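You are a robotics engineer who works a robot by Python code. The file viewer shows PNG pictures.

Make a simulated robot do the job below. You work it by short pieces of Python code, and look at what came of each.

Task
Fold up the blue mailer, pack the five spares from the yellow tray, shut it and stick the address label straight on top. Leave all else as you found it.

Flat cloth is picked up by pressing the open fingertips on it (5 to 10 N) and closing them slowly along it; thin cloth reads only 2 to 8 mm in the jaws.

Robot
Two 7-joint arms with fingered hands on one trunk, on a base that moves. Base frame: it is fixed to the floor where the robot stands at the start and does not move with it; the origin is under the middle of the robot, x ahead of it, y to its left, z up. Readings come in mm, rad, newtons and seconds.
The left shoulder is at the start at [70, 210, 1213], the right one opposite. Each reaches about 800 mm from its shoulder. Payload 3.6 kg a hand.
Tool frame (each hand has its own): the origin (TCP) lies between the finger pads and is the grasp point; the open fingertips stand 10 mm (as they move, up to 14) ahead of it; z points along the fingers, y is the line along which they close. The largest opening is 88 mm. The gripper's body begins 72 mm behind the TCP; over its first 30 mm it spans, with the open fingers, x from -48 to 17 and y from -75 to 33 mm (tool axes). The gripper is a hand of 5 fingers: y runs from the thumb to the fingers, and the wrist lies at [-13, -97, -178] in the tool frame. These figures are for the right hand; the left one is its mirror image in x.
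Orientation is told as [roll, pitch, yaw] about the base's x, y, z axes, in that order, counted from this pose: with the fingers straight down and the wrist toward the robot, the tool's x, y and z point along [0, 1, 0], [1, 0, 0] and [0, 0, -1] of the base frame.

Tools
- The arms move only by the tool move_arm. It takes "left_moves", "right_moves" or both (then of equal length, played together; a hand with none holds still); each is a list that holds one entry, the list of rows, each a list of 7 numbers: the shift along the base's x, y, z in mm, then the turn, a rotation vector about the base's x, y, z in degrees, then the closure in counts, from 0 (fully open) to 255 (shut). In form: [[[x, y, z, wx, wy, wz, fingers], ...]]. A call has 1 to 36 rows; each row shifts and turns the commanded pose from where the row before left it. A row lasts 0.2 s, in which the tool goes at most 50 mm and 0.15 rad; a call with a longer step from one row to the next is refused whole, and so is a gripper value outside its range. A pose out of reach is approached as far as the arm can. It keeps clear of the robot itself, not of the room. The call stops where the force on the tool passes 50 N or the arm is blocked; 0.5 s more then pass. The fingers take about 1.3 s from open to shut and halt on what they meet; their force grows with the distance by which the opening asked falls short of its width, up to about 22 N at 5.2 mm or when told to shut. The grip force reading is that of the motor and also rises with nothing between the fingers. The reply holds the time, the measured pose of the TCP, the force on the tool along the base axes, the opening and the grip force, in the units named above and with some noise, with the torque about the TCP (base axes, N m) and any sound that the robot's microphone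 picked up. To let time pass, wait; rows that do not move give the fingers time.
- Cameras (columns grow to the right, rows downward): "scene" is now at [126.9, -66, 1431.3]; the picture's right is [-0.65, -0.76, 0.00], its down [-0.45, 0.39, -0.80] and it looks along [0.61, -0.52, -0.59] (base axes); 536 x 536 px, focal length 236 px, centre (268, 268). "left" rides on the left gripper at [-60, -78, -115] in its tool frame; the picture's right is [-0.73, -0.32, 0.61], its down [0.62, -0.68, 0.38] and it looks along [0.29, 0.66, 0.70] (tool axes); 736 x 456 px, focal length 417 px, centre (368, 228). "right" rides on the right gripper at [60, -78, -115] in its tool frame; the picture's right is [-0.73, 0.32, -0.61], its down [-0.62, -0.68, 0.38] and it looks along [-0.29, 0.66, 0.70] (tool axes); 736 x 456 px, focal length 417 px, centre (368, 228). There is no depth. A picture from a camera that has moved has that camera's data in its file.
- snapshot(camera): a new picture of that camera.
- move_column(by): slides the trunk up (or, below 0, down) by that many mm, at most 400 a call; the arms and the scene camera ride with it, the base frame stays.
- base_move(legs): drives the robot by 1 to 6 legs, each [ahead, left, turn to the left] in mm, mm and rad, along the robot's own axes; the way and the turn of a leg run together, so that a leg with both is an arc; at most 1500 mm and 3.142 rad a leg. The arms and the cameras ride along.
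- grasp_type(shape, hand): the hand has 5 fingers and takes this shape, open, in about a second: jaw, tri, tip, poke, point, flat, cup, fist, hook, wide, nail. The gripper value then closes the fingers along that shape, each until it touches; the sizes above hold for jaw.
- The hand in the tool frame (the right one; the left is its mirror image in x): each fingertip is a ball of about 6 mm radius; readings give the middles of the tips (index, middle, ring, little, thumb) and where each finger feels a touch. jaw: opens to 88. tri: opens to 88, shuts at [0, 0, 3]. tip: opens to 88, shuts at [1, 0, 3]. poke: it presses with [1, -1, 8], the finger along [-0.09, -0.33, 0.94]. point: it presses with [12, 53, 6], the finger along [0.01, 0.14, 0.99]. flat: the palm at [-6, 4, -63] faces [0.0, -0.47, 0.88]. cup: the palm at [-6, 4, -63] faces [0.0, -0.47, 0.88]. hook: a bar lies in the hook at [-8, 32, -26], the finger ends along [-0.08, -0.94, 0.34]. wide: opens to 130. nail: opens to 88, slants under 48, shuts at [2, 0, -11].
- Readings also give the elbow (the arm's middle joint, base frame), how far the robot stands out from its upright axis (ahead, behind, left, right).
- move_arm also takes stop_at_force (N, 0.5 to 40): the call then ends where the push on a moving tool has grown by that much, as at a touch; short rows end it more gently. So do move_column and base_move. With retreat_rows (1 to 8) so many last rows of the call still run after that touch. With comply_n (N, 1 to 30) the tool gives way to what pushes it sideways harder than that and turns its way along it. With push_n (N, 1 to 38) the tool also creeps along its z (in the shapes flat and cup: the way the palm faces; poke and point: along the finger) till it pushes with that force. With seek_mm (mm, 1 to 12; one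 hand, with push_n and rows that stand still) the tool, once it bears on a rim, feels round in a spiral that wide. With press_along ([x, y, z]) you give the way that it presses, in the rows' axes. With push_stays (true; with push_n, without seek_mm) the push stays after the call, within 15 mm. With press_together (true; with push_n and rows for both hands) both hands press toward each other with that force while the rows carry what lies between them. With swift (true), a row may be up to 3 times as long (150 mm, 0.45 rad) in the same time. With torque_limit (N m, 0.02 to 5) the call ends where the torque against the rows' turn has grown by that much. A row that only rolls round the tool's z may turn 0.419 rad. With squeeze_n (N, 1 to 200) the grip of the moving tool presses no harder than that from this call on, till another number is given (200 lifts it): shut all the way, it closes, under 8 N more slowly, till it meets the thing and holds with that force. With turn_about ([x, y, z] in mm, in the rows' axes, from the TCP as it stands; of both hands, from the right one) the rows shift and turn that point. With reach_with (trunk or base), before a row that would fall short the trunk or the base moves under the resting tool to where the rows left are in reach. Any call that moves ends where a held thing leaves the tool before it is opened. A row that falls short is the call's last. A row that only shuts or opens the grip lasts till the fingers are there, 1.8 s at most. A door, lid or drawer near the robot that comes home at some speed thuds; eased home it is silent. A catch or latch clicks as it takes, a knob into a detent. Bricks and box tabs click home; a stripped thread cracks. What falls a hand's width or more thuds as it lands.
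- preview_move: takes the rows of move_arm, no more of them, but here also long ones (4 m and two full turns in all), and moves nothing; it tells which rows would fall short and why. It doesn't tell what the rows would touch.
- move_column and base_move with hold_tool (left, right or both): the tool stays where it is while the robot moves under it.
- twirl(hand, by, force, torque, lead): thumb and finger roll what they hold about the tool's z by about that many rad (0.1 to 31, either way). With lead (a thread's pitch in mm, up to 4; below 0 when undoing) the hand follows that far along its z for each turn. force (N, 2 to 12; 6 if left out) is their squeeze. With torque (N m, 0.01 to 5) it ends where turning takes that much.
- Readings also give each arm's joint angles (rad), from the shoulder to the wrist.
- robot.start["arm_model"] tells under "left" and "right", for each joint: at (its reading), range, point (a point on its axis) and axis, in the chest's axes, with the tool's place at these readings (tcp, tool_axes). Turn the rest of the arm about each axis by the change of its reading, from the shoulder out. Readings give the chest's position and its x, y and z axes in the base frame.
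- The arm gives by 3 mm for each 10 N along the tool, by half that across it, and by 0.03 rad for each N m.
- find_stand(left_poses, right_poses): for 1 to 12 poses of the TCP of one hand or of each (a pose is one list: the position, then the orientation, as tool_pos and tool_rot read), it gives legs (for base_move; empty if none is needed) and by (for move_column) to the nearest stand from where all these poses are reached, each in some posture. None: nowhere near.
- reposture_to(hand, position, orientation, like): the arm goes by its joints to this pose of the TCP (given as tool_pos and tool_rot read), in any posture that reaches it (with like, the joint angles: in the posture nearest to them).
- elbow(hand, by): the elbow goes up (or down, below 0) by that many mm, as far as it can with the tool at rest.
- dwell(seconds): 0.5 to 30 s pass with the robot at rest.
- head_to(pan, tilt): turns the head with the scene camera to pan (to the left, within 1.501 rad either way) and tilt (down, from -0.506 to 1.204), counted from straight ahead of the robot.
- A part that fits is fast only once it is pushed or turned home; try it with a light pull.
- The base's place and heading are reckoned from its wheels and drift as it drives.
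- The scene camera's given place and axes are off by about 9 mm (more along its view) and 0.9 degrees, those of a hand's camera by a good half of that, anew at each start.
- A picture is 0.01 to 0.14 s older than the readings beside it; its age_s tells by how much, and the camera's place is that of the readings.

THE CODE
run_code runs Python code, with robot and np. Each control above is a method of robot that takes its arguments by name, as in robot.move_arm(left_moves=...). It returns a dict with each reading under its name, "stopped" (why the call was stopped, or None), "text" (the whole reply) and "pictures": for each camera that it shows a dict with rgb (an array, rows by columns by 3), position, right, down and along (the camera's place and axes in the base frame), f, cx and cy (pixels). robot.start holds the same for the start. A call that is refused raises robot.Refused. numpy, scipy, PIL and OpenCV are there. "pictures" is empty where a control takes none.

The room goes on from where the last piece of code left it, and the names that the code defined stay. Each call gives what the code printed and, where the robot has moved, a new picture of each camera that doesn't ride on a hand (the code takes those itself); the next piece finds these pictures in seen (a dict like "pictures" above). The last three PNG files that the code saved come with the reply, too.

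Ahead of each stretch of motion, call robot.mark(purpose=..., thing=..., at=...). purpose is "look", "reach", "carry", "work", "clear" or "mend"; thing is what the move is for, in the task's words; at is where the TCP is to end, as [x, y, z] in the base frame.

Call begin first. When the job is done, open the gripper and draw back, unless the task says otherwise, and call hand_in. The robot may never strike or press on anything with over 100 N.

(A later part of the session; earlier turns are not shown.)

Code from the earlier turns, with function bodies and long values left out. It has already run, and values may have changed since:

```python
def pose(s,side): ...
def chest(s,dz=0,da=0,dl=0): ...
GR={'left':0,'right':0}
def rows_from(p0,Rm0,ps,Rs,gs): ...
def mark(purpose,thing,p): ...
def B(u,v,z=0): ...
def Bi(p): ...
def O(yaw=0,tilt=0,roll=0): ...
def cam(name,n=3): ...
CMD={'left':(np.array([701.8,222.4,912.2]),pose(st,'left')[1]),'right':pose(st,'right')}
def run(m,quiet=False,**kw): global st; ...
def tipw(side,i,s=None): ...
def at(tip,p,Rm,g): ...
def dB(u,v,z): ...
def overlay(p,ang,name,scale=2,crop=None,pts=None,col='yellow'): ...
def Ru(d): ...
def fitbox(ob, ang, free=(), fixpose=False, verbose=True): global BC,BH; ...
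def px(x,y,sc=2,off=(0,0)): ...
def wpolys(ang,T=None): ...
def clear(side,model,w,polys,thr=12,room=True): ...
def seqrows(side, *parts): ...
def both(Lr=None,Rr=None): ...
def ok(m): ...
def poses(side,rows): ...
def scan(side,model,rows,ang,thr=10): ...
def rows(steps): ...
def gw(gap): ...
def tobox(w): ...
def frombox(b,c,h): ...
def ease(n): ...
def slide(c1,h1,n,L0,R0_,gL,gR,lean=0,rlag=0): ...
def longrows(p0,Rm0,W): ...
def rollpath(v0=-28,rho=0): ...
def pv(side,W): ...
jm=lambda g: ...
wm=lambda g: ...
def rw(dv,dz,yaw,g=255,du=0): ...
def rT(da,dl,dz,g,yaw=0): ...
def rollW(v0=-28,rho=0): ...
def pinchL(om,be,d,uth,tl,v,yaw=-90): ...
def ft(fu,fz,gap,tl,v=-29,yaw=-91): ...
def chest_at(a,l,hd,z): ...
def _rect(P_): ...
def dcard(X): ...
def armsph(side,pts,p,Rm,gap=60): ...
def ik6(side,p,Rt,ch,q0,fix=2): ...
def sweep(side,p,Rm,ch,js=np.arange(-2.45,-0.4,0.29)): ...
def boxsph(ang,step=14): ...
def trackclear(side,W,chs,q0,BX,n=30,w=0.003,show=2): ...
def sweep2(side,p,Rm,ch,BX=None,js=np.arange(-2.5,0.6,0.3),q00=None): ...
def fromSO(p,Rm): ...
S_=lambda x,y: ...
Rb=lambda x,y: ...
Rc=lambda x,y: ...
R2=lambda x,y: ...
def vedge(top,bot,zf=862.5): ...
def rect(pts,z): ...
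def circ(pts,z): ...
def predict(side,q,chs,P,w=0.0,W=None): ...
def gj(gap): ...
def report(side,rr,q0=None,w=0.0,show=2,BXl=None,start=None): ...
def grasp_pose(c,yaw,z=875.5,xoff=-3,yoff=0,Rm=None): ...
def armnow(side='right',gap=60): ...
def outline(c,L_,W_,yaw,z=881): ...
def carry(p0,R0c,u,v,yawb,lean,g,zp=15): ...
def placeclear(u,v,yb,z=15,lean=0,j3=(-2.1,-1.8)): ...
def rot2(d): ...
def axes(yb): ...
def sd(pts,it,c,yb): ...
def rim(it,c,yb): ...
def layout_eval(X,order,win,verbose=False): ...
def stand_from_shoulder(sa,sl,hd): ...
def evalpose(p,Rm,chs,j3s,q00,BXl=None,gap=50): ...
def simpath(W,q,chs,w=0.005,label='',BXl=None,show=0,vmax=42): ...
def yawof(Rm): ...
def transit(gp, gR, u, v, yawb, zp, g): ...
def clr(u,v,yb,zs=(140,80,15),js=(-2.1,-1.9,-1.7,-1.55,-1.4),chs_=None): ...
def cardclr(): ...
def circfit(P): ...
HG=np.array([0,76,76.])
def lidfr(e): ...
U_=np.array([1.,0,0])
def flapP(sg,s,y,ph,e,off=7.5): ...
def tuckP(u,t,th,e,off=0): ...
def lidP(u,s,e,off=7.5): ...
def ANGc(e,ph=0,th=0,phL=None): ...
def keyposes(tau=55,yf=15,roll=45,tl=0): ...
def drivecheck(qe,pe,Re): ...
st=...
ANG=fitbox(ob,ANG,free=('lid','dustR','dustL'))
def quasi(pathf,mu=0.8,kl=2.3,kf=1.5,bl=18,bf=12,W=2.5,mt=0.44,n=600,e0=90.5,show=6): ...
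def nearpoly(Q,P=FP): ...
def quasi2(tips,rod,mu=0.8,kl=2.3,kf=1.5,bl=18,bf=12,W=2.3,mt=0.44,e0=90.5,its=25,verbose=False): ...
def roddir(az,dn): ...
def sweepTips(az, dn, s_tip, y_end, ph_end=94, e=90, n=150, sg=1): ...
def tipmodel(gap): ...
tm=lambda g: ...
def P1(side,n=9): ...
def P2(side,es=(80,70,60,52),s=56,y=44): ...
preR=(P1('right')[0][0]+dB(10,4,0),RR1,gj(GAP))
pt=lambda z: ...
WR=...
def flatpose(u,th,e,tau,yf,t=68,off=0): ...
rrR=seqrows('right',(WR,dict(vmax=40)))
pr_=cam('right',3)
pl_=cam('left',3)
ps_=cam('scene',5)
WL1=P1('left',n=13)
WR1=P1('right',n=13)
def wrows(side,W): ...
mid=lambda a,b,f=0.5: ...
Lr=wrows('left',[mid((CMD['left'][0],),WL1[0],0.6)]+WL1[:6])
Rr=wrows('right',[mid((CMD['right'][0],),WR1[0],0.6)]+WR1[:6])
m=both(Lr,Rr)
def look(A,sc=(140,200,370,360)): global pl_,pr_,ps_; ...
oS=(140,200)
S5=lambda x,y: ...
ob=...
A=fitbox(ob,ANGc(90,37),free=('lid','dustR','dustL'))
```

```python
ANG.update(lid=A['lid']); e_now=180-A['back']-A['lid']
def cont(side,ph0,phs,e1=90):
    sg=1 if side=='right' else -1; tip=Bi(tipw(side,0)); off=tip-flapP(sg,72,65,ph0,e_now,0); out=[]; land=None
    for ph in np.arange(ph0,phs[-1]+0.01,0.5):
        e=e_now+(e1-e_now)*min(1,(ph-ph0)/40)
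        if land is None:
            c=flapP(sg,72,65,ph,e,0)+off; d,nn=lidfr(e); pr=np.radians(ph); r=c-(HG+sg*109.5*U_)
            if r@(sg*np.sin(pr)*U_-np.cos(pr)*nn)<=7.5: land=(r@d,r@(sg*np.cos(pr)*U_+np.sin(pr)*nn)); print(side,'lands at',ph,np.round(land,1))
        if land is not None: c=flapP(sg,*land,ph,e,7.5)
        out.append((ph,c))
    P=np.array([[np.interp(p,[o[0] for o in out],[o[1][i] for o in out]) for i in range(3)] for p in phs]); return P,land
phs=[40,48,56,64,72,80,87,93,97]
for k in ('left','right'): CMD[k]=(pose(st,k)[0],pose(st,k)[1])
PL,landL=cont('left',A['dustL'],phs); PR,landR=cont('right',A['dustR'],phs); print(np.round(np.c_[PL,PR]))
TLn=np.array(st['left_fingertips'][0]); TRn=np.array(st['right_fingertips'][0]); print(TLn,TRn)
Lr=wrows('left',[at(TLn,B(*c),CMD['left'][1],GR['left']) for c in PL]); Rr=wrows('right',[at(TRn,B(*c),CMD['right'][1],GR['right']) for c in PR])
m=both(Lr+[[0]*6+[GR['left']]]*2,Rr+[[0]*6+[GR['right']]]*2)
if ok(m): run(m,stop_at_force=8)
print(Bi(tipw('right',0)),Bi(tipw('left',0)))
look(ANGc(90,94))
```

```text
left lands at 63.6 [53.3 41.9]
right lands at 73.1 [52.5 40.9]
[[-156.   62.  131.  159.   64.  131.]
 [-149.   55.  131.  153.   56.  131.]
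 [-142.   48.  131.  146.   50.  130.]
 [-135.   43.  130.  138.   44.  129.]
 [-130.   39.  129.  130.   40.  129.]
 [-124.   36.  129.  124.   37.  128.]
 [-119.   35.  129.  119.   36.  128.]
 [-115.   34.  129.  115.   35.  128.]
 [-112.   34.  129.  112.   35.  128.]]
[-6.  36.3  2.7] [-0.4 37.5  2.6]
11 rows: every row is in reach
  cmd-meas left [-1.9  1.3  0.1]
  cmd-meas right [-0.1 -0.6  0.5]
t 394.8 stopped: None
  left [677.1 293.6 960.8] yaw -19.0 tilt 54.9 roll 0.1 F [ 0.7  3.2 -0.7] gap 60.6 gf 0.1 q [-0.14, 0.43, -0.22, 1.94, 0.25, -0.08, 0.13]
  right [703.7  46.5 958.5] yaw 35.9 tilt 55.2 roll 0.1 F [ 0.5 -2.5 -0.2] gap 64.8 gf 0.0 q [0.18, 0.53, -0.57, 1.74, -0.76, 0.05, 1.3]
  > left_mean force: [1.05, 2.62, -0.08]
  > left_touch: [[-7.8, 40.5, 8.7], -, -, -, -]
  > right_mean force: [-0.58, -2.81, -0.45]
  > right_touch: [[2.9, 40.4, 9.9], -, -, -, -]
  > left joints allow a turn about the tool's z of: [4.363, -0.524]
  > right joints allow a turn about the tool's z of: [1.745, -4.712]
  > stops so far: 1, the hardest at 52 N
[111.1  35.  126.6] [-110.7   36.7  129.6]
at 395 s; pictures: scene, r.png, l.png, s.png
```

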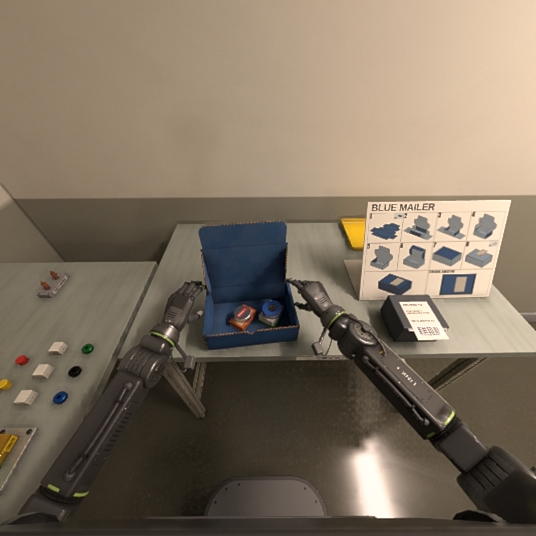

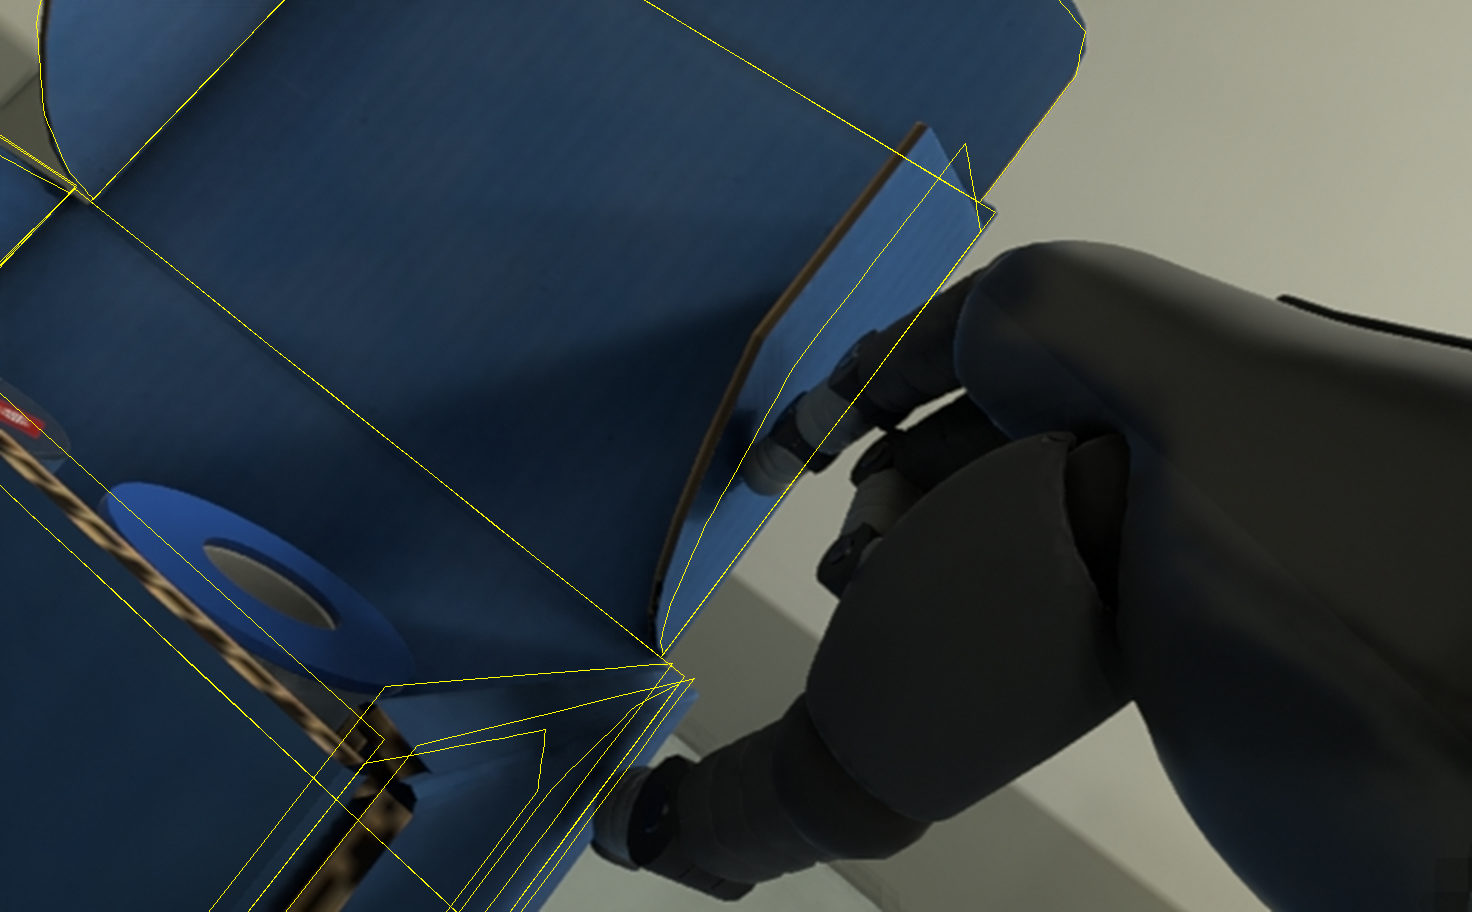

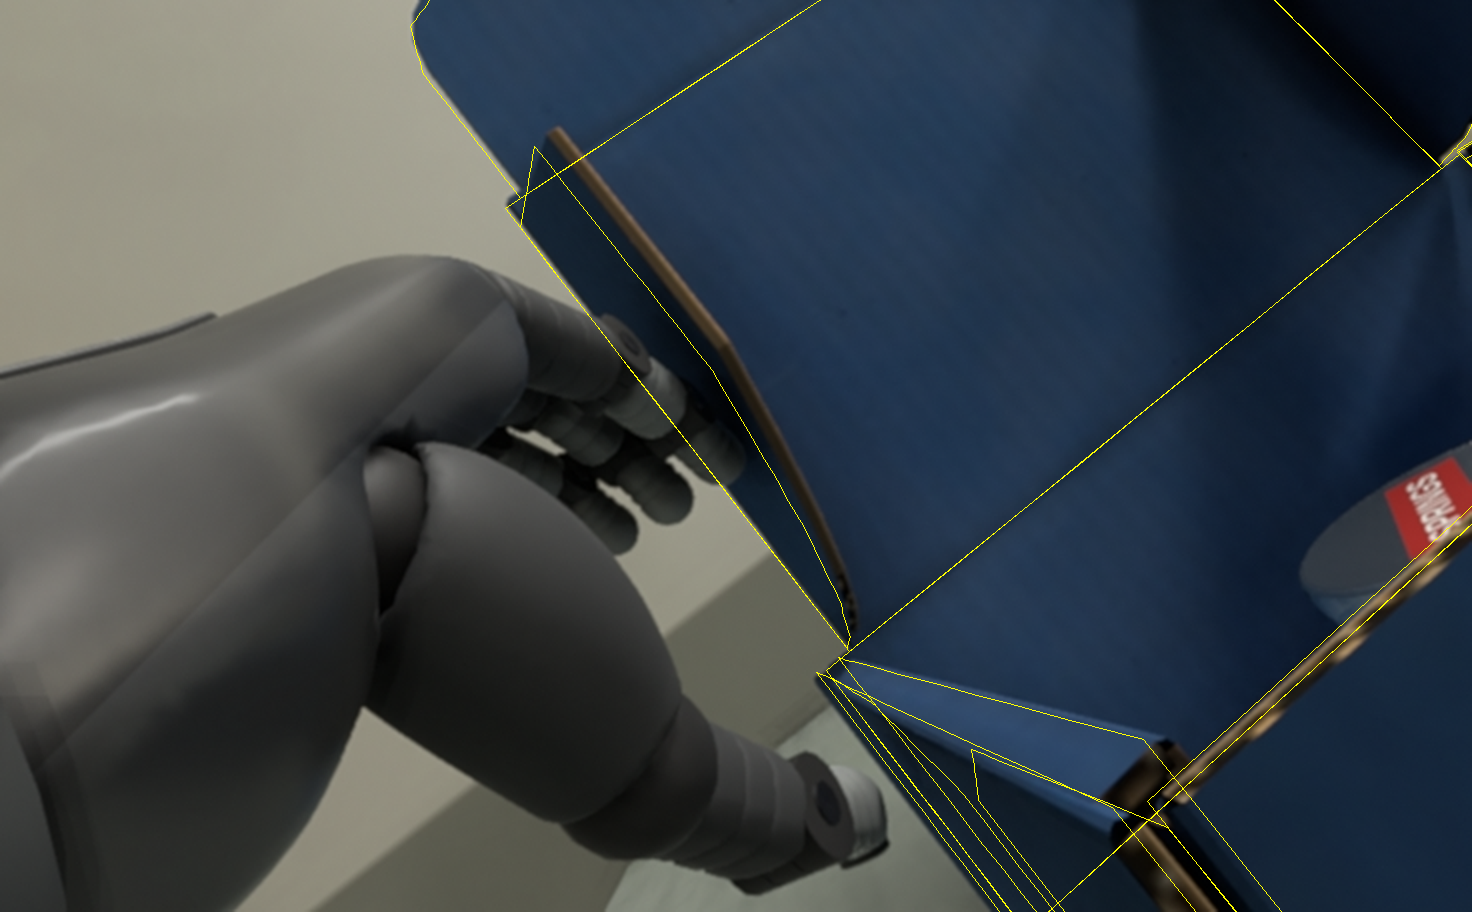

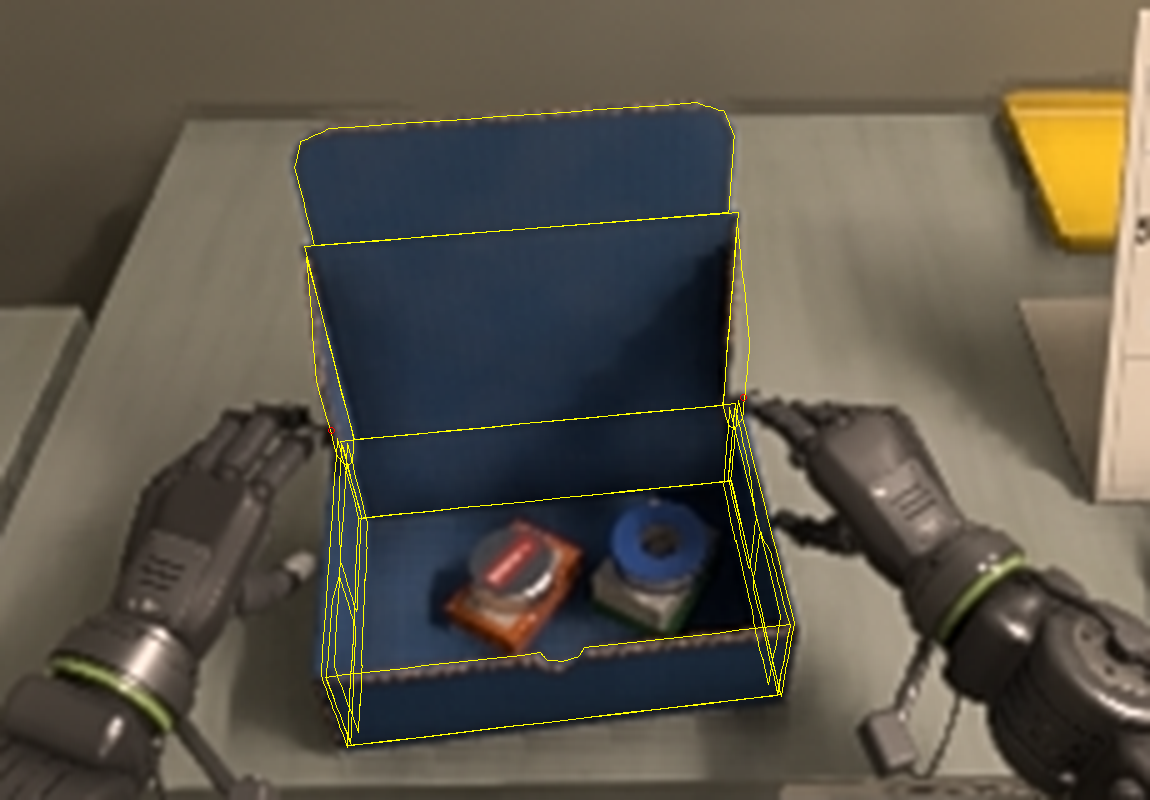

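```python
ob=[(ps_,('front',0),S5(345,745)),(ps_,('front',1),S5(783,697)),(ps_,('front',5),S5(561,666)),
    (pr_,('dustR',5),px(922,124)),(pr_,('dustR',4),px(755,335)),(pr_,('lid',2),px(997,209)),(pr_,('tuck',2),px(1077,75)),(pr_,('dustR',0),px(661,658)),(pr_,('dustL',0),px(92,201)),(pr_,(121,77,75),px(697,692)),(pr_,(117,-77,75),px(398,790)),
    (pl_,('dustL',5),px(555,129)),(pl_,('dustL',4),px(725,347)),(pl_,('lid',3),px(509,203)),(pl_,('tuck',7),px(427,73)),(pl_,('dustL',0),px(852,650)),(pl_,('dustR',0),px(1443,166)),(pl_,(-121,77,75),px(816,680)),(pl_,(-117,-77,75),px(1160,815))]
A=fitbox(ob,ANGc(90,99),free=('lid','dustR','dustL')); e_now=180-A['back']-A['lid']
def onflap(side,A,pt):
    sg=1 if side=='right' else -1; e=180-A['back']-A['lid']; d,nn=lidfr(e); pr=np.radians(A['dustR' if sg>0 else 'dustL']); r=pt-(HG+sg*109.5*U_)
    return np.array([r@d,r@(sg*np.cos(pr)*U_+np.sin(pr)*nn),r@(sg*np.sin(pr)*U_-np.cos(pr)*nn)])
for k in ('left','right'):
    p,Rm=pose(st,k); print(k,'tip',Bi(tipw(k,0)),onflap(k,A,Bi(tipw(k,0))),'touch',onflap(k,A,Bi(p+Rm@np.array(st[k+'_touch'][0]))),'thumb',Bi(tipw(k,4)),'cam',Bi((pl_ if k=='left' else pr_)['position']))
```

```text
BC [674.6 165.9 860. ] BH 6.9 {'front': 89.0, 'back': 90.2, 'earBR': 90, 'earFR': 90, 'outR': 90, 'inR': 180, 'lid': -0.5, 'earBL': 90, 'earFL': 90, 'outL': 90, 'inL': 180, 'dustR': 103.2, 'dustL': 97.8, 'tuck': 0} res [  3.    0.4  -1.8  -0.4   1.3  -1.6   0.6  -0.8  -1.2   2.1   0.1   2.6  -0.1   1.9   2.   -0.9   0.7  -0.8   0.2  -0.   -9.7 -16.4   0.2   2.1   4.1   3.7
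  -0.5   2.6  -1.1  -0.2  -1.3  -1.7  -0.4  -1.2   0.8   1.2   2.3  -2.9]
left tip [-111.3   37.1  129.6] [53.4 38.6  7.1] touch [52.8 34.7  1.4] thumb [-135.2   -0.    68.5] cam [-133.3 -134.2  102.8]
right tip [110.5  35.5 126.6] [50.4 39.4 10.2] touch [49.8 36.1  3.1] thumb [131.7  -2.5  66.7] cam [ 135.3 -133.8   97.3]
at 395 s; pictures: none, as the robot has not moved
```

```python
def lidarc(side,degs,uu):
    t=Bi(tipw(side,0)); r=t-HG; out=[]
    for dg,u in zip(degs,uu):
        c,s=np.cos(np.radians(dg)),np.sin(np.radians(dg)); out.append(np.array([u,76+r[1]*c-r[2]*s,76+r[1]*s+r[2]*c]))
    return np.array(out)
for k in ('left','right'): CMD[k]=pose(st,k)
degs=[4,11,18,25,32,38,42.5]
PL=lidarc('left',degs,np.linspace(-111.6,-113,7)); PR=lidarc('right',degs,np.linspace(111,113,7)); print(np.round(np.c_[PL,PR]))
TLn=np.array(st['left_fingertips'][0]); TRn=np.array(st['right_fingertips'][0])
Lr=wrows('left',[at(TLn,B(*c),CMD['left'][1],GR['left']) for c in PL]); Rr=wrows('right',[at(TRn,B(*c),CMD['right'][1],GR['right']) for c in PR])
m=both(Lr+[[0]*6+[GR['left']]]*2,Rr+[[0]*6+[GR['right']]]*2)
if ok(m):
    mark('work','mailer: lid',B(*PR[-1]))
    run(m,stop_at_force=6)
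print(Bi(tipw('right',0)),Bi(tipw('left',0)))
look(ANGc(48,97))
```

```text
[[-112.   33.  127.  111.   32.  124.]
 [-112.   28.  121.  111.   27.  118.]
 [-112.   22.  115.  112.   22.  112.]
 [-112.   18.  108.  112.   18.  105.]
 [-113.   15.  101.  112.   15.   97.]
 [-113.   12.   94.  113.   13.   91.]
 [-113.   11.   89.  113.   12.   86.]]
9 rows: every row is in reach
  cmd-meas left [-0.5 -0.5  1.6]
  cmd-meas right [-1.2 -2.6 -0.7]
t 397.9 stopped: None
  left [651.6 292.6 918.8] yaw -19.2 tilt 55.0 roll 0.2 F [-0.2 -0.1  1.1] gap 62.0 gf 0.1 q [-0.22, 0.41, -0.23, 1.87, 0.22, 0.06, 0.11]
  right [681.8  43.8 918.6] yaw 36.1 tilt 55.2 roll -0.1 F [ 0.2 -0.1  0. ] gap 60.1 gf 0.0 q [0.04, 0.42, -0.43, 1.68, -0.78, 0.21, 1.18]
  > left_mean force: [0.09, -0.16, 0.09]
  > right_mean force: [0.03, -0.08, -0.05]
  > left joints allow a turn about the tool's z of: [2.269, -0.524]
  > right joints allow a turn about the tool's z of: [1.396, -4.538]
  > stops so far: 1, the hardest at 52 N
[111.4  13.3  86.9] [-113.1   11.9   86.8]
at 398 s; pictures: scene, r.png, l.png, s.png
```

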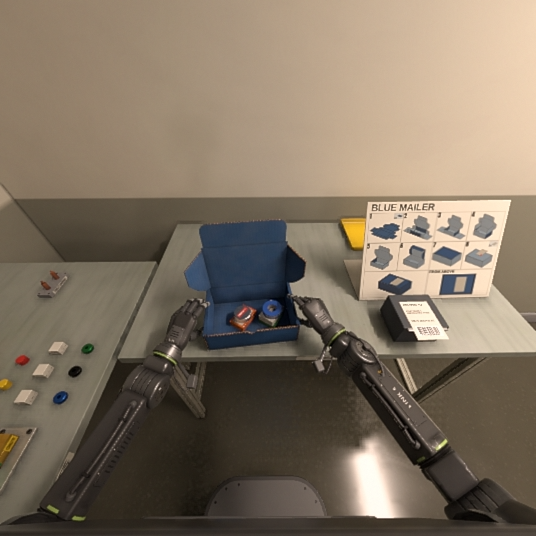

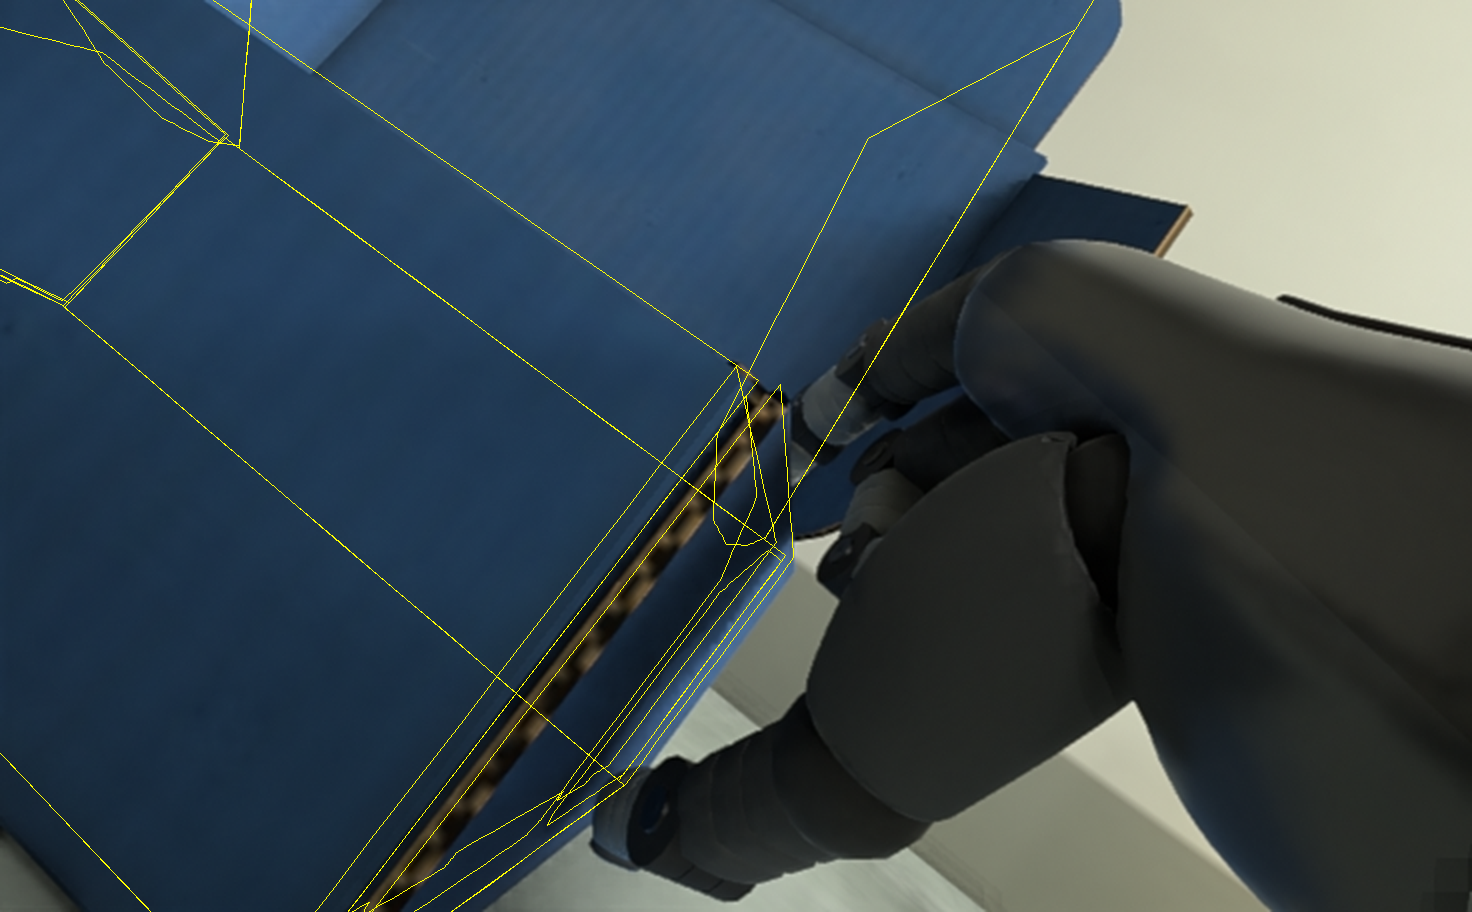

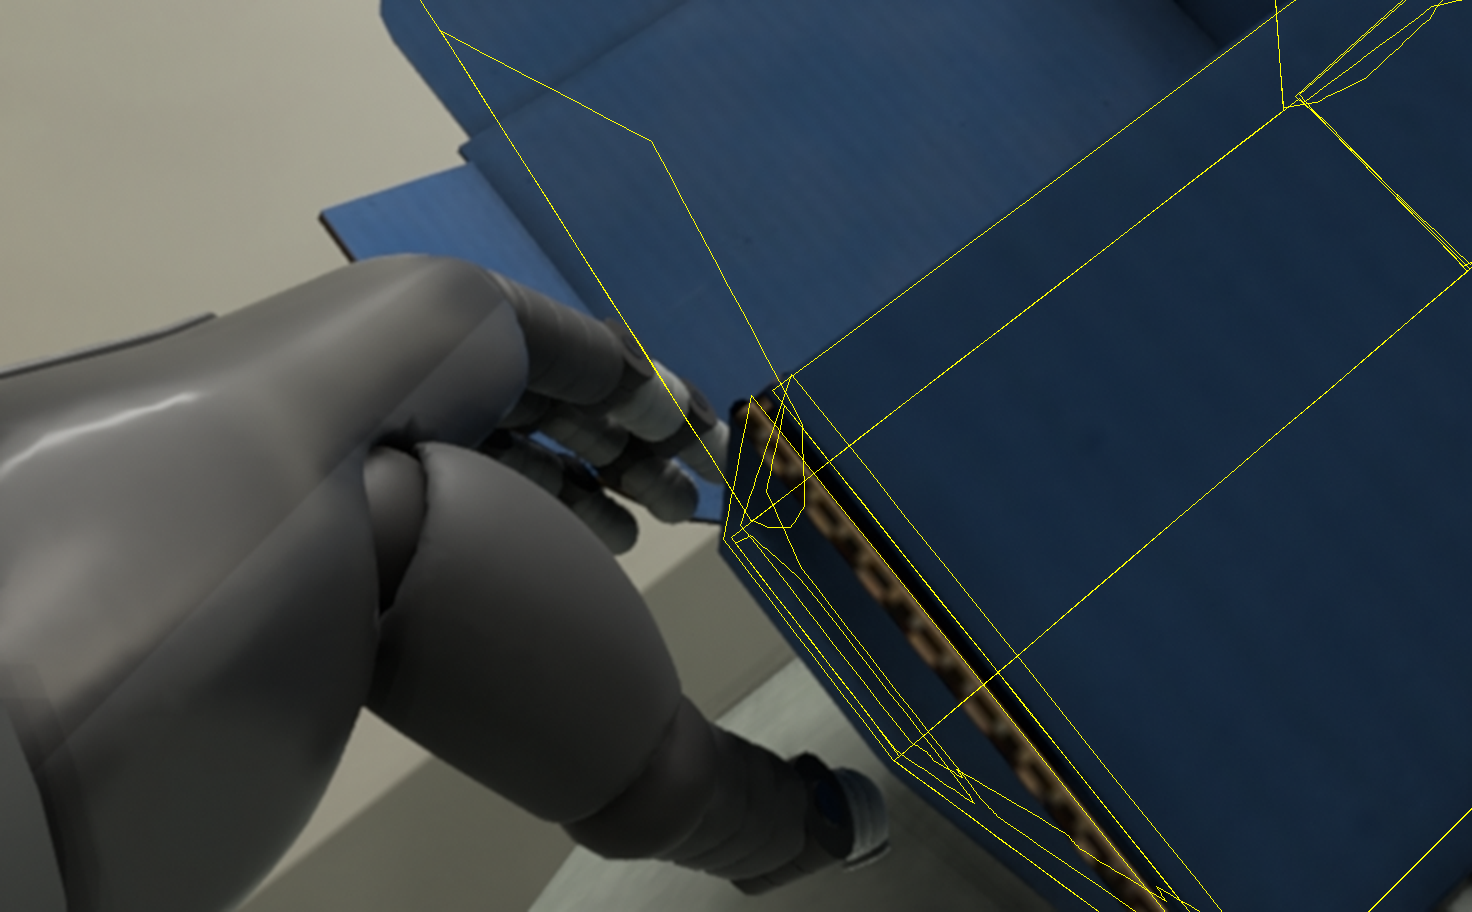

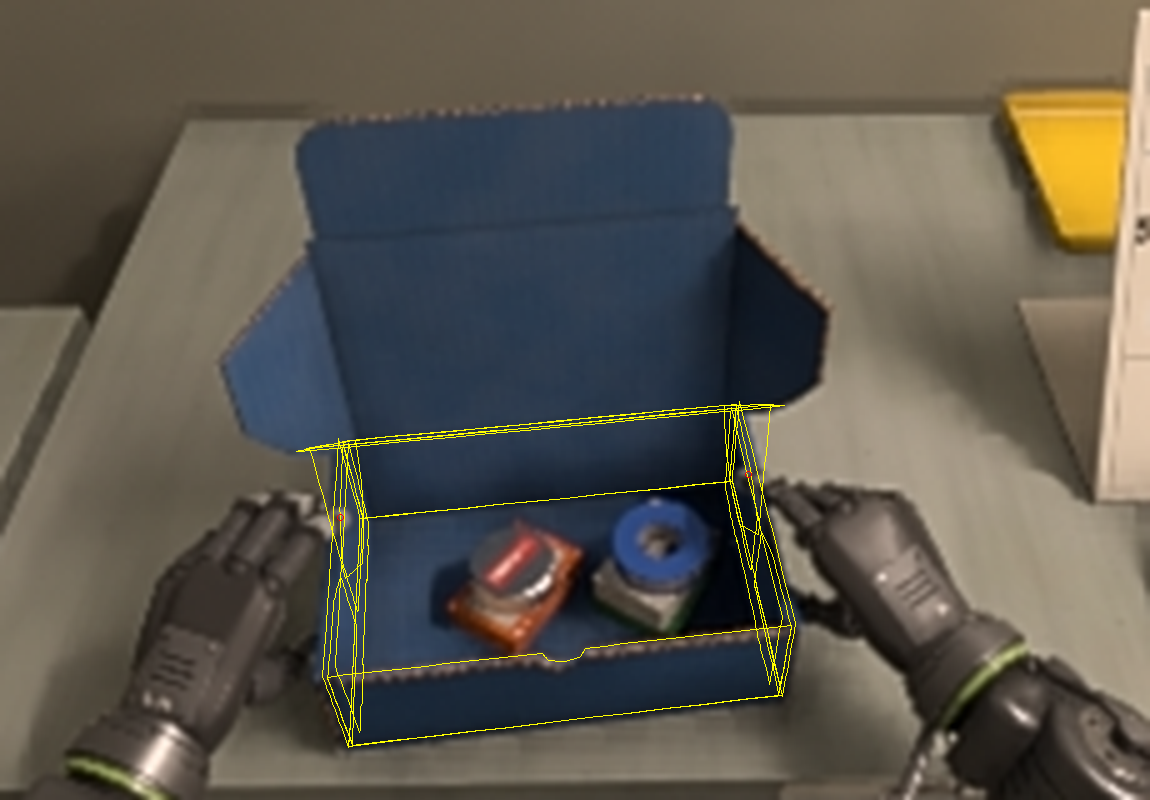

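```python
ob=[(ps_,('front',0),S5(345,745)),(ps_,('front',1),S5(783,697)),(ps_,('front',5),S5(561,666)),(ps_,('dustL',5),S5(219,363)),(ps_,('dustR',5),S5(832,308)),(ps_,('lid',3),S5(305,241)),(ps_,('lid',2),S5(737,207)),
    (pr_,('dustR',5),px(1190,209)),(pr_,('dustR',6),px(1034,176)),(pr_,('lid',2),px(1046,159)),(pr_,('tuck',2),px(1121,25)),(pr_,(121,77,75),px(793,570)),(pr_,(118,-77,75),px(780,405)),
    (pl_,('dustL',5),px(321,215)),(pl_,('dustL',6),px(468,163)),(pl_,('lid',3),px(459,150)),(pl_,('tuck',7),px(381,22)),(pl_,(-121,77,75),px(719,550)),(pl_,(-118,-77,75),px(740,405))]
A=fitbox(ob,ANGc(91,50),free=('lid','dustR','dustL')); e_now=180-A['back']-A['lid']; print(e_now)
overlay(pr_,A,'r.png',2); overlay(pl_,A,'l.png',2)
print(st['text'])
```

```text
BC [676.5 166.3 860. ] BH 7.3 {'front': 89.0, 'back': 90.2, 'earBR': 90, 'earFR': 90, 'outR': 90, 'inR': 180, 'lid': -0.3, 'earBL': 90, 'earFL': 90, 'outL': 90, 'inL': 180, 'dustR': 52.6, 'dustL': 49.9, 'tuck': 0} res [ 3.4 -0.5 -1.9 -2.4  1.6 -3.1  1.1  1.4 -0.8  2.  -0.2  1.7  0.1  0.9 -0.1  0.6  1.6 -0.8  1.8 -0.7 -1.   7.1  0.2 -1.6 -7.7 -0.4 -0.4  0.3  0.5  0.5 -1.4
 -1.2  1.4  3.8  0.4  0.7 16.5 -0.2]
90.1
time_s: 397.9
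left_tool_pos: [714.2, 11.0, 918.8]
left_tool_rot: [0.004, -0.96, -0.741]
left_contact_force: [-0.2, 0.0, 1.1]
left_mean force: [0.09, -0.16, 0.09]
left_wrist_torque: [-0.01, 0.04, 0.02]
left_finger_gap: 62.0
left_grasp_force: 0.1
left_shape: wide
left_fingertips: [[-5.3, 36.9, 3.9], [9.4, 37.3, 4.5], [23.5, 37.8, -0.1], [35.3, 37.3, -10.6], [0.1, -37.8, 2.4]]
left_joint angles: [-0.223, 0.414, -0.23, 1.868, 0.225, 0.065, 0.11]
left_elbow: [351.4, 342.8, 976.6]
right_tool_pos: [643.5, -229.5, 918.6]
right_tool_rot: [-0.001, -0.964, 0.224]
right_contact_force: [0.1, -0.2, 0.0]
right_mean force: [0.03, -0.08, -0.05]
right_wrist_torque: [-0.02, -0.03, 0.03]
right_finger_gap: 60.1
right_grasp_force: 0.0
right_shape: tip
right_fingertips: [[-0.8, 36.6, 3.1], [-7.1, -2.9, -40.2], [-21.0, -5.6, -47.3], [-30.3, -6.7, -51.6], [-0.2, -37.3, 2.0]]
right_joint angles: [0.035, 0.421, -0.433, 1.681, -0.78, 0.206, 1.175]
right_elbow: [158.3, -284.8, 977.7]
left joints allow a turn about the tool's z of: [2.269, -0.524]
right joints allow a turn about the tool's z of: [1.396, -4.538]
trunk travel left (down, up): [-798.0, 142.0]
robot x, y, heading: [188.1, 56.4, -0.406]
stands out: [559.0, 267.0, 396.0, 397.0]
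chest position: [190.6, 54.9, 1262.3]
chest axes: [[0.9182, -0.3961, -0.0014], [0.3961, 0.9182, -0.0001], [0.0013, -0.0005, 1.0]]
head pan, tilt: [0.0, 0.78]
stops so far: 1, the hardest at 52 N
at 398 s; pictures: r.png, l.png
```

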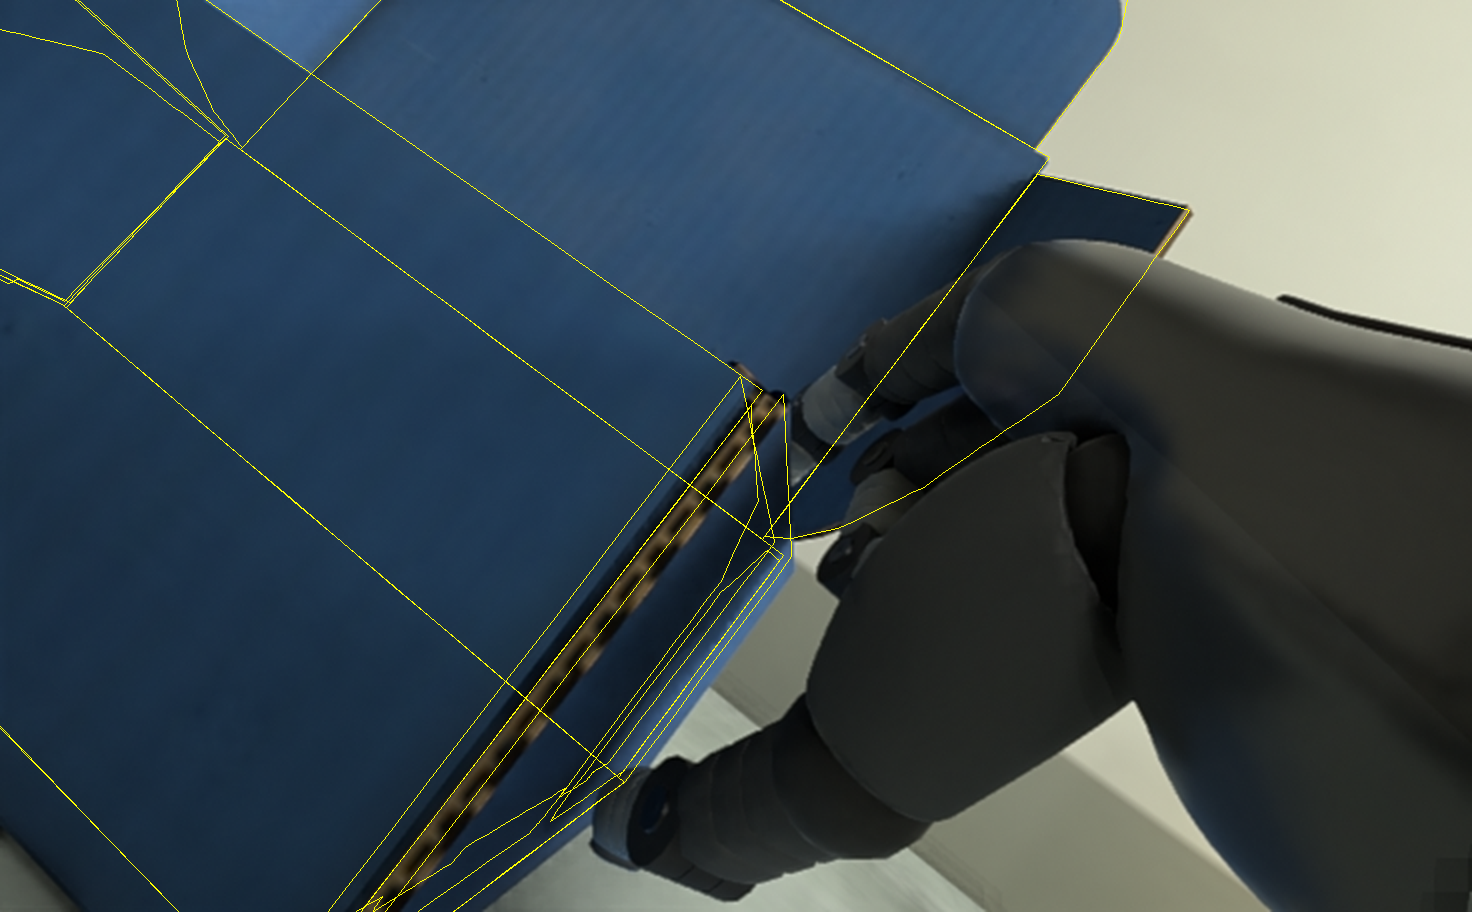

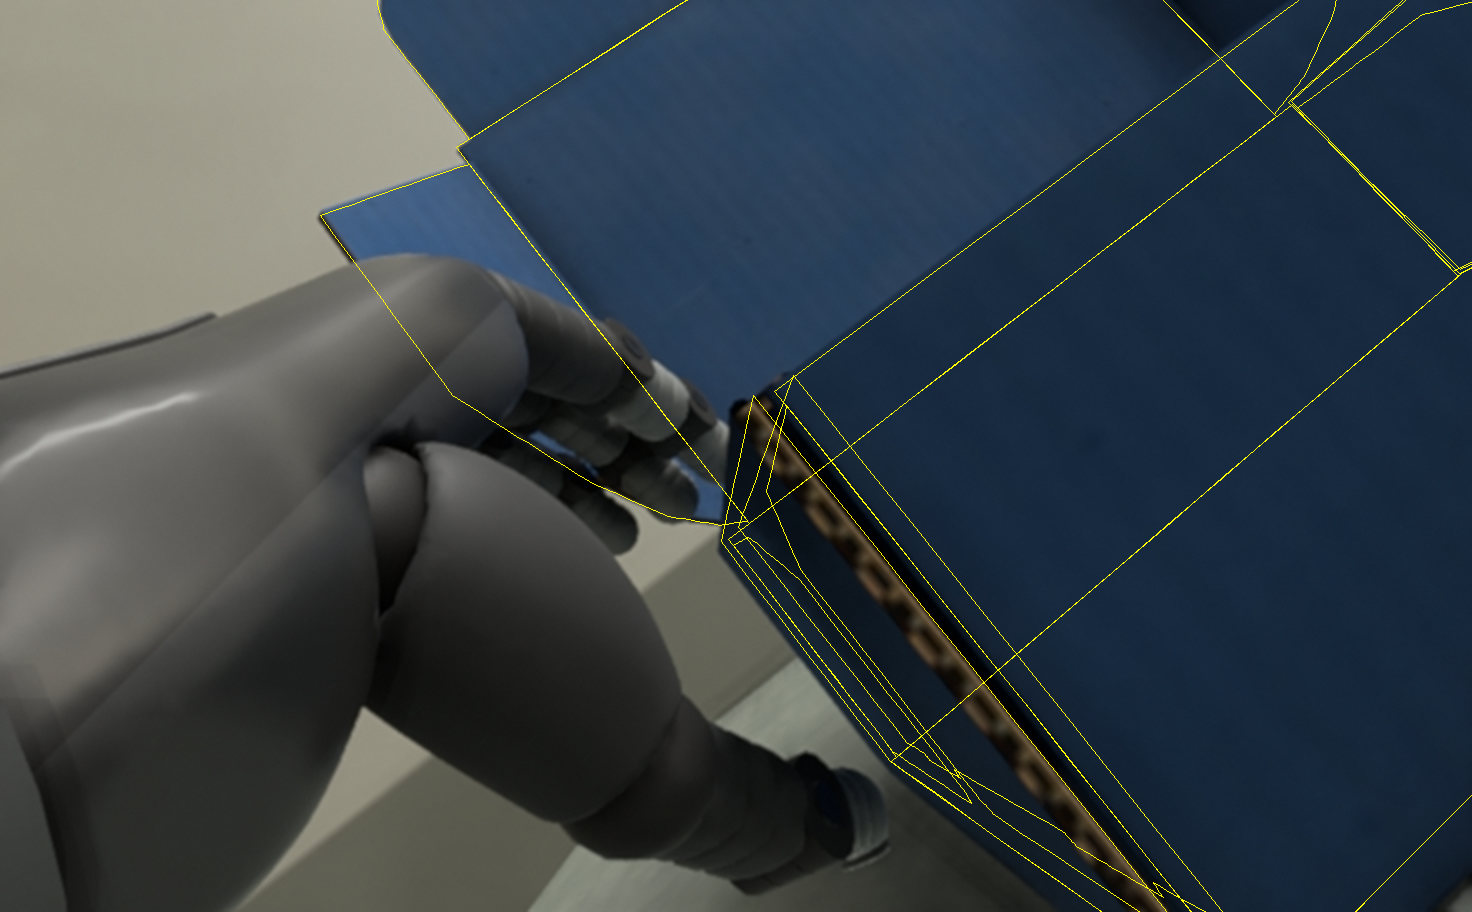

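```python
ANG.update(lid=A['lid'],dustR=A['dustR'],dustL=A['dustL'],tuck=0)
print(np.round(Ru(10)@O(0)-O(0,10),2).any(), np.round(Ru(-10)@O(0)-O(0,10),2).any())
SG=1 if not np.round(Ru(10)@O(0)-O(0,10),2).any() else -1
RU=lambda a:Ru(SG*a)
CRS=B(-12,76,224); R0h=O(-4,12); p0h=B(-12,77.2,237)
def tuckgrip(tau,gap=8,back=0):
    Rm=RU(tau-12)@R0h; return (CRS+RU(tau-12)@(p0h-CRS)-back*Rm[:,2],Rm,gw(gap))
for k in ('left','right'): CMD[k]=pose(st,k)
GB=50
RRb=O(35,55); RLb=O(-33,55)
TRb=np.array([-0.6,GB/2+6,3.]); TLb=np.array([-5,GB/2+6,3.])
def PB(side,ph,e,s=110,y=25,off=7.5):
    sg=1 if side=='right' else -1
    return at(TRb if sg>0 else TLb,B(*flapP(sg,s,y,ph,e,off)),RRb if sg>0 else RLb,gj(GB) if sg>0 else gw(GB))
WLa=[(CMD['left'][0]+dB(-14,-22,35),O(-25,50),gw(55)),(B(-95,-35,230),O(-15,30),gw(45)),(B(-35,35,318),O(-6,14),gw(36)),(B(-12,76,312),R0h,gw(32))]
WLb=[(B(-12,76,262),R0h,gw(28)),tuckgrip(12,12)]
WLc=[tuckgrip(t) for t in (25,40,55,70,80,90)]
WLd=[tuckgrip(70,10),tuckgrip(52,24),tuckgrip(54,36,62)]+[(PB('left',50,90,off=22)[0]+dB(-22,-45,28),O(-27,55),gw(GB)),PB('left',50,90,off=20)]
WRa=[(CMD['right'][0]+dB(38,-12,22),O(31,55),gj(56)),(PB('right',52,90,off=22)[0]+dB(22,-20,-25),O(34,55),gj(GB)),PB('right',52,90,off=20)]
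ra=seqrows('left',(WLa,dict(vmax=42))); rab=seqrows('left',(WLa,dict(vmax=42)),(WLb,dict(n=4)),(WLc,dict(n=12)),(WLd,dict(vmax=42)))
print(len(ra),len(rab)); chs=chest(st)
o=predict('left',st['left_joint angles'],chs,poses('left',rab),0.005)
for i,(w,(q,pts,e)) in enumerate(zip(poses('left',rab),o)):
    tau=np.degrees(np.arccos(-w[1][2,2])); n0=len(ra)+4
    th_=0 if i<n0 else max(tau-16,0 if i<n0+12 else 37)
    c=clear('left',wm(w[2]),w,wpolys(ANGc(90,52,th_)),8)
    print(i,np.round(Bi(w[0])),round(tau),np.round(q,1),'e%.0f'%e,np.round(pts[3]),c[:4])
print(robot.preview_move(left_moves=[rab[:36]])['text'])
rra=seqrows('right',(WRa,dict(n=len(ra)))); scan('right',tm,rra,ANG,10)
```

```text
False True
10 42
0 [-138.  -23.   77.] 52 [-0.3  0.4 -0.2  2.   0.2 -0.1  0.1] e0 [170. 459. 983.] []
1 [-141.  -31.  112.] 47 [-0.3  0.4 -0.1  2.2  0.2 -0.3  0.1] e0 [165. 453. 981.] []
2 [-129.  -32.  152.] 41 [-0.2  0.3 -0.1  2.3  0.2 -0.7  0.1] e0 [188. 428. 969.] []
3 [-112.  -34.  193.] 36 [-0.   0.2 -0.2  2.4  0.1 -1.1  0.2] e0 [235. 400. 961.] []
4 [-95. -35. 230.] 30 [ 0.2  0.1 -0.3  2.5 -0.  -1.4  0.2] e4 [297. 370. 965.] []
5 [-78. -25. 266.] 25 [ 0.4 -0.  -0.3  2.4 -0.1 -1.4  0.1] e66 [357. 317. 986.] []
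6 [-58.   1. 301.] 20 [ 0.6 -0.3 -0.2  2.3 -0.3 -1.4 -0. ] e98 [ 398.  243. 1028.] []
7 [-37.  32. 318.] 15 [ 0.7 -0.4 -0.1  2.1 -0.6 -1.4 -0.2] e101 [ 423.  215. 1065.] []
8 [-21.  59. 316.] 13 [ 0.8 -0.4 -0.   1.9 -0.6 -1.4 -0.2] e111 [ 439.  217. 1081.] []
9 [-12.  76. 312.] 12 [ 0.8 -0.4  0.   1.8 -0.6 -1.4 -0.1] e103 [ 446.  218. 1089.] []
10 [-12.  76. 298.] 12 [ 0.8 -0.4 -0.   1.8 -0.6 -1.4 -0.1] e90 [ 438.  217. 1080.] []
11 [-12.  76. 273.] 12 [ 0.7 -0.4 -0.   1.8 -0.6 -1.4 -0.1] e68 [ 425.  217. 1065.] []
12 [-12.  76. 248.] 12 [ 0.6 -0.4 -0.1  1.8 -0.5 -1.4 -0. ] e48 [ 412.  216. 1053.] []
13 [-12.  77. 237.] 12 [ 0.6 -0.4 -0.1  1.8 -0.5 -1.4  0. ] e39 [ 406.  216. 1048.] [(4, 'th', 'tuck'), (7, 'th', 'lid'), (7, 'tip1', 'tuck'), (7, 'tip4', 'tuck')]
14 [-12.  76. 237.] 16 [ 0.6 -0.4 -0.1  1.8 -0.5 -1.4  0. ] e19 [ 395.  214. 1040.] [(4, 'th', 'tuck'), (4, 'tip4', 'tuck'), (6, 'dip4', 'tuck'), (6, 'tip1', 'tuck')]
15 [-12.  75. 237.] 23 [ 0.5 -0.4 -0.2  1.9 -0.5 -1.4  0.1] e0 [ 376.  218. 1024.] [(3, 'th', 'tuck'), (3, 'tip4', 'tuck'), (5, 'dip4', 'tuck'), (5, 'tip1', 'tuck')]
16 [-12.  73. 237.] 30 [ 0.4 -0.3 -0.3  1.9 -0.5 -1.2  0.2] e0 [ 360.  234. 1007.] [(2, 'th', 'tuck'), (3, 'tip4', 'tuck'), (4, 'tip1', 'tuck'), (5, 'dip4', 'tuck')]
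17 [-12.  71. 236.] 38 [ 0.3 -0.3 -0.3  2.  -0.5 -1.1  0.2] e0 [343. 250. 993.] [(3, 'th', 'tuck'), (3, 'tip4', 'tuck'), (4, 'dip4', 'tuck'), (4, 'tip1', 'tuck')]
18 [-12.  70. 236.] 45 [ 0.3 -0.2 -0.4  2.  -0.6 -0.9  0.3] e0 [327. 264. 982.] [(3, 'th', 'tuck'), (3, 'tip4', 'tuck'), (4, 'dip4', 'tuck'), (4, 'tip1', 'tuck')]
19 [-12.  69. 235.] 52 [ 0.2 -0.2 -0.4  2.  -0.7 -0.8  0.5] e0 [311. 274. 974.] [(3, 'th', 'tuck'), (3, 'tip4', 'tuck'), (4, 'dip4', 'tuck'), (4, 'tip1', 'tuck')]
20 [-12.  67. 234.] 59 [ 0.2 -0.2 -0.4  1.9 -0.9 -0.6  0.6] e0 [295. 276. 969.] [(3, 'th', 'tuck'), (3, 'tip4', 'tuck'), (4, 'dip4', 'tuck'), (4, 'tip1', 'tuck')]
21 [-12.  66. 233.] 67 [ 0.1 -0.2 -0.3  1.9 -1.2 -0.4  0.8] e0 [279. 265. 968.] [(3, 'th', 'tuck'), (3, 'tip4', 'tuck'), (4, 'dip4', 'tuck'), (4, 'tip1', 'tuck')]
22 [-12.  65. 231.] 74 [ 0.1 -0.2 -0.4  1.8 -1.7 -0.4  1.4] e0 [276. 274. 966.] [(3, 'th', 'tuck'), (3, 'tip4', 'tuck'), (4, 'dip4', 'tuck'), (4, 'tip1', 'tuck')]
23 [-12.  64. 230.] 81 [ 0.2 -0.  -0.5  1.7 -1.9 -0.6  1.7] e0 [296. 323. 964.] [(3, 'th', 'tuck'), (3, 'tip4', 'tuck'), (4, 'dip4', 'tuck'), (4, 'tip1', 'tuck')]
24 [-12.  64. 229.] 87 [ 0.2  0.1 -0.6  1.6 -2.  -0.7  1.9] e0 [313. 346. 968.] [(3, 'th', 'tuck'), (3, 'tip4', 'tuck'), (4, 'dip4', 'tuck'), (4, 'tip1', 'tuck')]
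25 [-12.  64. 228.] 90 [ 0.3  0.1 -0.6  1.6 -2.1 -0.8  1.9] e0 [322. 356. 972.] [(3, 'th', 'tuck'), (3, 'tip4', 'tuck'), (4, 'dip4', 'tuck'), (4, 'th', 'lid')]
26 [-12.  64. 229.] 87 [ 0.2  0.1 -0.6  1.7 -2.  -0.7  1.8] e0 [316. 351. 969.] [(3, 'th', 'tuck'), (3, 'tip4', 'tuck'), (4, 'tip1', 'tuck'), (5, 'dip4', 'tuck')]
27 [-12.  64. 230.] 80 [ 0.2  0.  -0.5  1.7 -1.8 -0.6  1.6] e0 [302. 333. 965.] [(3, 'th', 'tuck'), (3, 'tip4', 'tuck'), (5, 'dip4', 'tuck'), (5, 'th', 'lid')]
28 [-12.  65. 231.] 74 [ 0.1 -0.1 -0.4  1.8 -1.6 -0.5  1.4] e0 [288. 303. 963.] [(3, 'th', 'tuck'), (4, 'tip4', 'tuck'), (5, 'dip4', 'tuck'), (5, 'tip1', 'tuck')]
29 [-12.  66. 232.] 68 [ 0.1 -0.1 -0.4  1.9 -1.3 -0.5  1. ] e0 [285. 285. 965.] [(4, 'th', 'tuck'), (5, 'tip4', 'tuck'), (6, 'dip4', 'tuck'), (6, 'th', 'lid')]
30 [-12.  67. 233.] 62 [ 0.2 -0.1 -0.4  1.9 -1.  -0.6  0.7] e0 [299. 293. 967.] [(7, 'th', 'lid'), (7, 'th', 'tuck'), (7, 'tip4', 'tuck'), (8, 'dip4', 'tuck')]
31 [-12.  68. 234.] 55 [ 0.2 -0.1 -0.5  1.9 -0.8 -0.8  0.6] e0 [314. 298. 971.] []
32 [-12.  61. 241.] 52 [ 0.2 -0.1 -0.5  2.  -0.7 -0.9  0.5] e0 [320. 300. 973.] []
33 [-13.  24. 268.] 54 [ 0.2 -0.1 -0.5  2.1 -0.8 -1.   0.5] e0 [307. 297. 969.] [(3, 'tip1', 'tuck'), (4, 'tip2', 'tuck'), (5, 'tip3', 'tuck')]
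34 [-21.  13. 269.] 54 [ 0.2 -0.  -0.5  2.2 -0.7 -1.   0.5] e0 [300. 318. 965.] [(4, 'tip2', 'tuck'), (5, 'tip1', 'tuck'), (7, 'tip3', 'tuck')]
35 [-54.   9. 258.] 54 [ 0.1  0.1 -0.4  2.3 -0.5 -0.9  0.5] e0 [286. 369. 962.] [(0, 'tip2', 'tuck'), (0, 'tip3', 'tuck'), (3, 'tip1', 'tuck')]
36 [-99.   8. 241.] 54 [ 0.   0.3 -0.3  2.3 -0.3 -0.8  0.5] e0 [262. 434. 972.] [(8, 'tip2', 'tuck')]
37 [-143.   10.  221.] 55 [-0.1  0.5 -0.2  2.3 -0.1 -0.5  0.6] e0 [235. 492. 996.] []
38 [-173.   11.  201.] 55 [-0.1  0.7 -0.1  2.2  0.  -0.3  0.6] e0 [ 218.  530. 1021.] []
39 [-178.   16.  184.] 55 [-0.1  0.8 -0.1  2.1  0.1 -0.2  0.6] e0 [ 220.  546. 1035.] []
40 [-166.   39.  170.] 55 [-0.   0.8 -0.3  2.   0.1 -0.1  0.6] e0 [ 249.  548. 1039.] []
41 [-156.   55.  162.] 55 [ 0.1  0.8 -0.4  1.9  0.1 -0.1  0.6] e0 [ 269.  546. 1040.] []
left hand would fall short: row 20, 21, 22, 23, 24, 25, 26 (row 20: joint 3, 6 at its end (1 is at the shoulder); short by 3.0 mm and 0.122 rad; another posture of the arm reaches the last pose; with reach_with the robot looks for a place from which the rows are in reach)
left fingertips at the last pose, as now bent (base frame): [[729.0, -82.0, 1146.0], [736.0, -69.0, 1147.0], [739.0, -55.0, 1150.0], [737.0, -40.0, 1157.0], [692.0, -55.0, 1087.0]]
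r 0 [133. -16.  63.] [(9, 'tip1', 'outR')]
r 4 [169.  -0. 108.] [(6, 'tip1', 'dustR')]
at 398 s; pictures: scene
```

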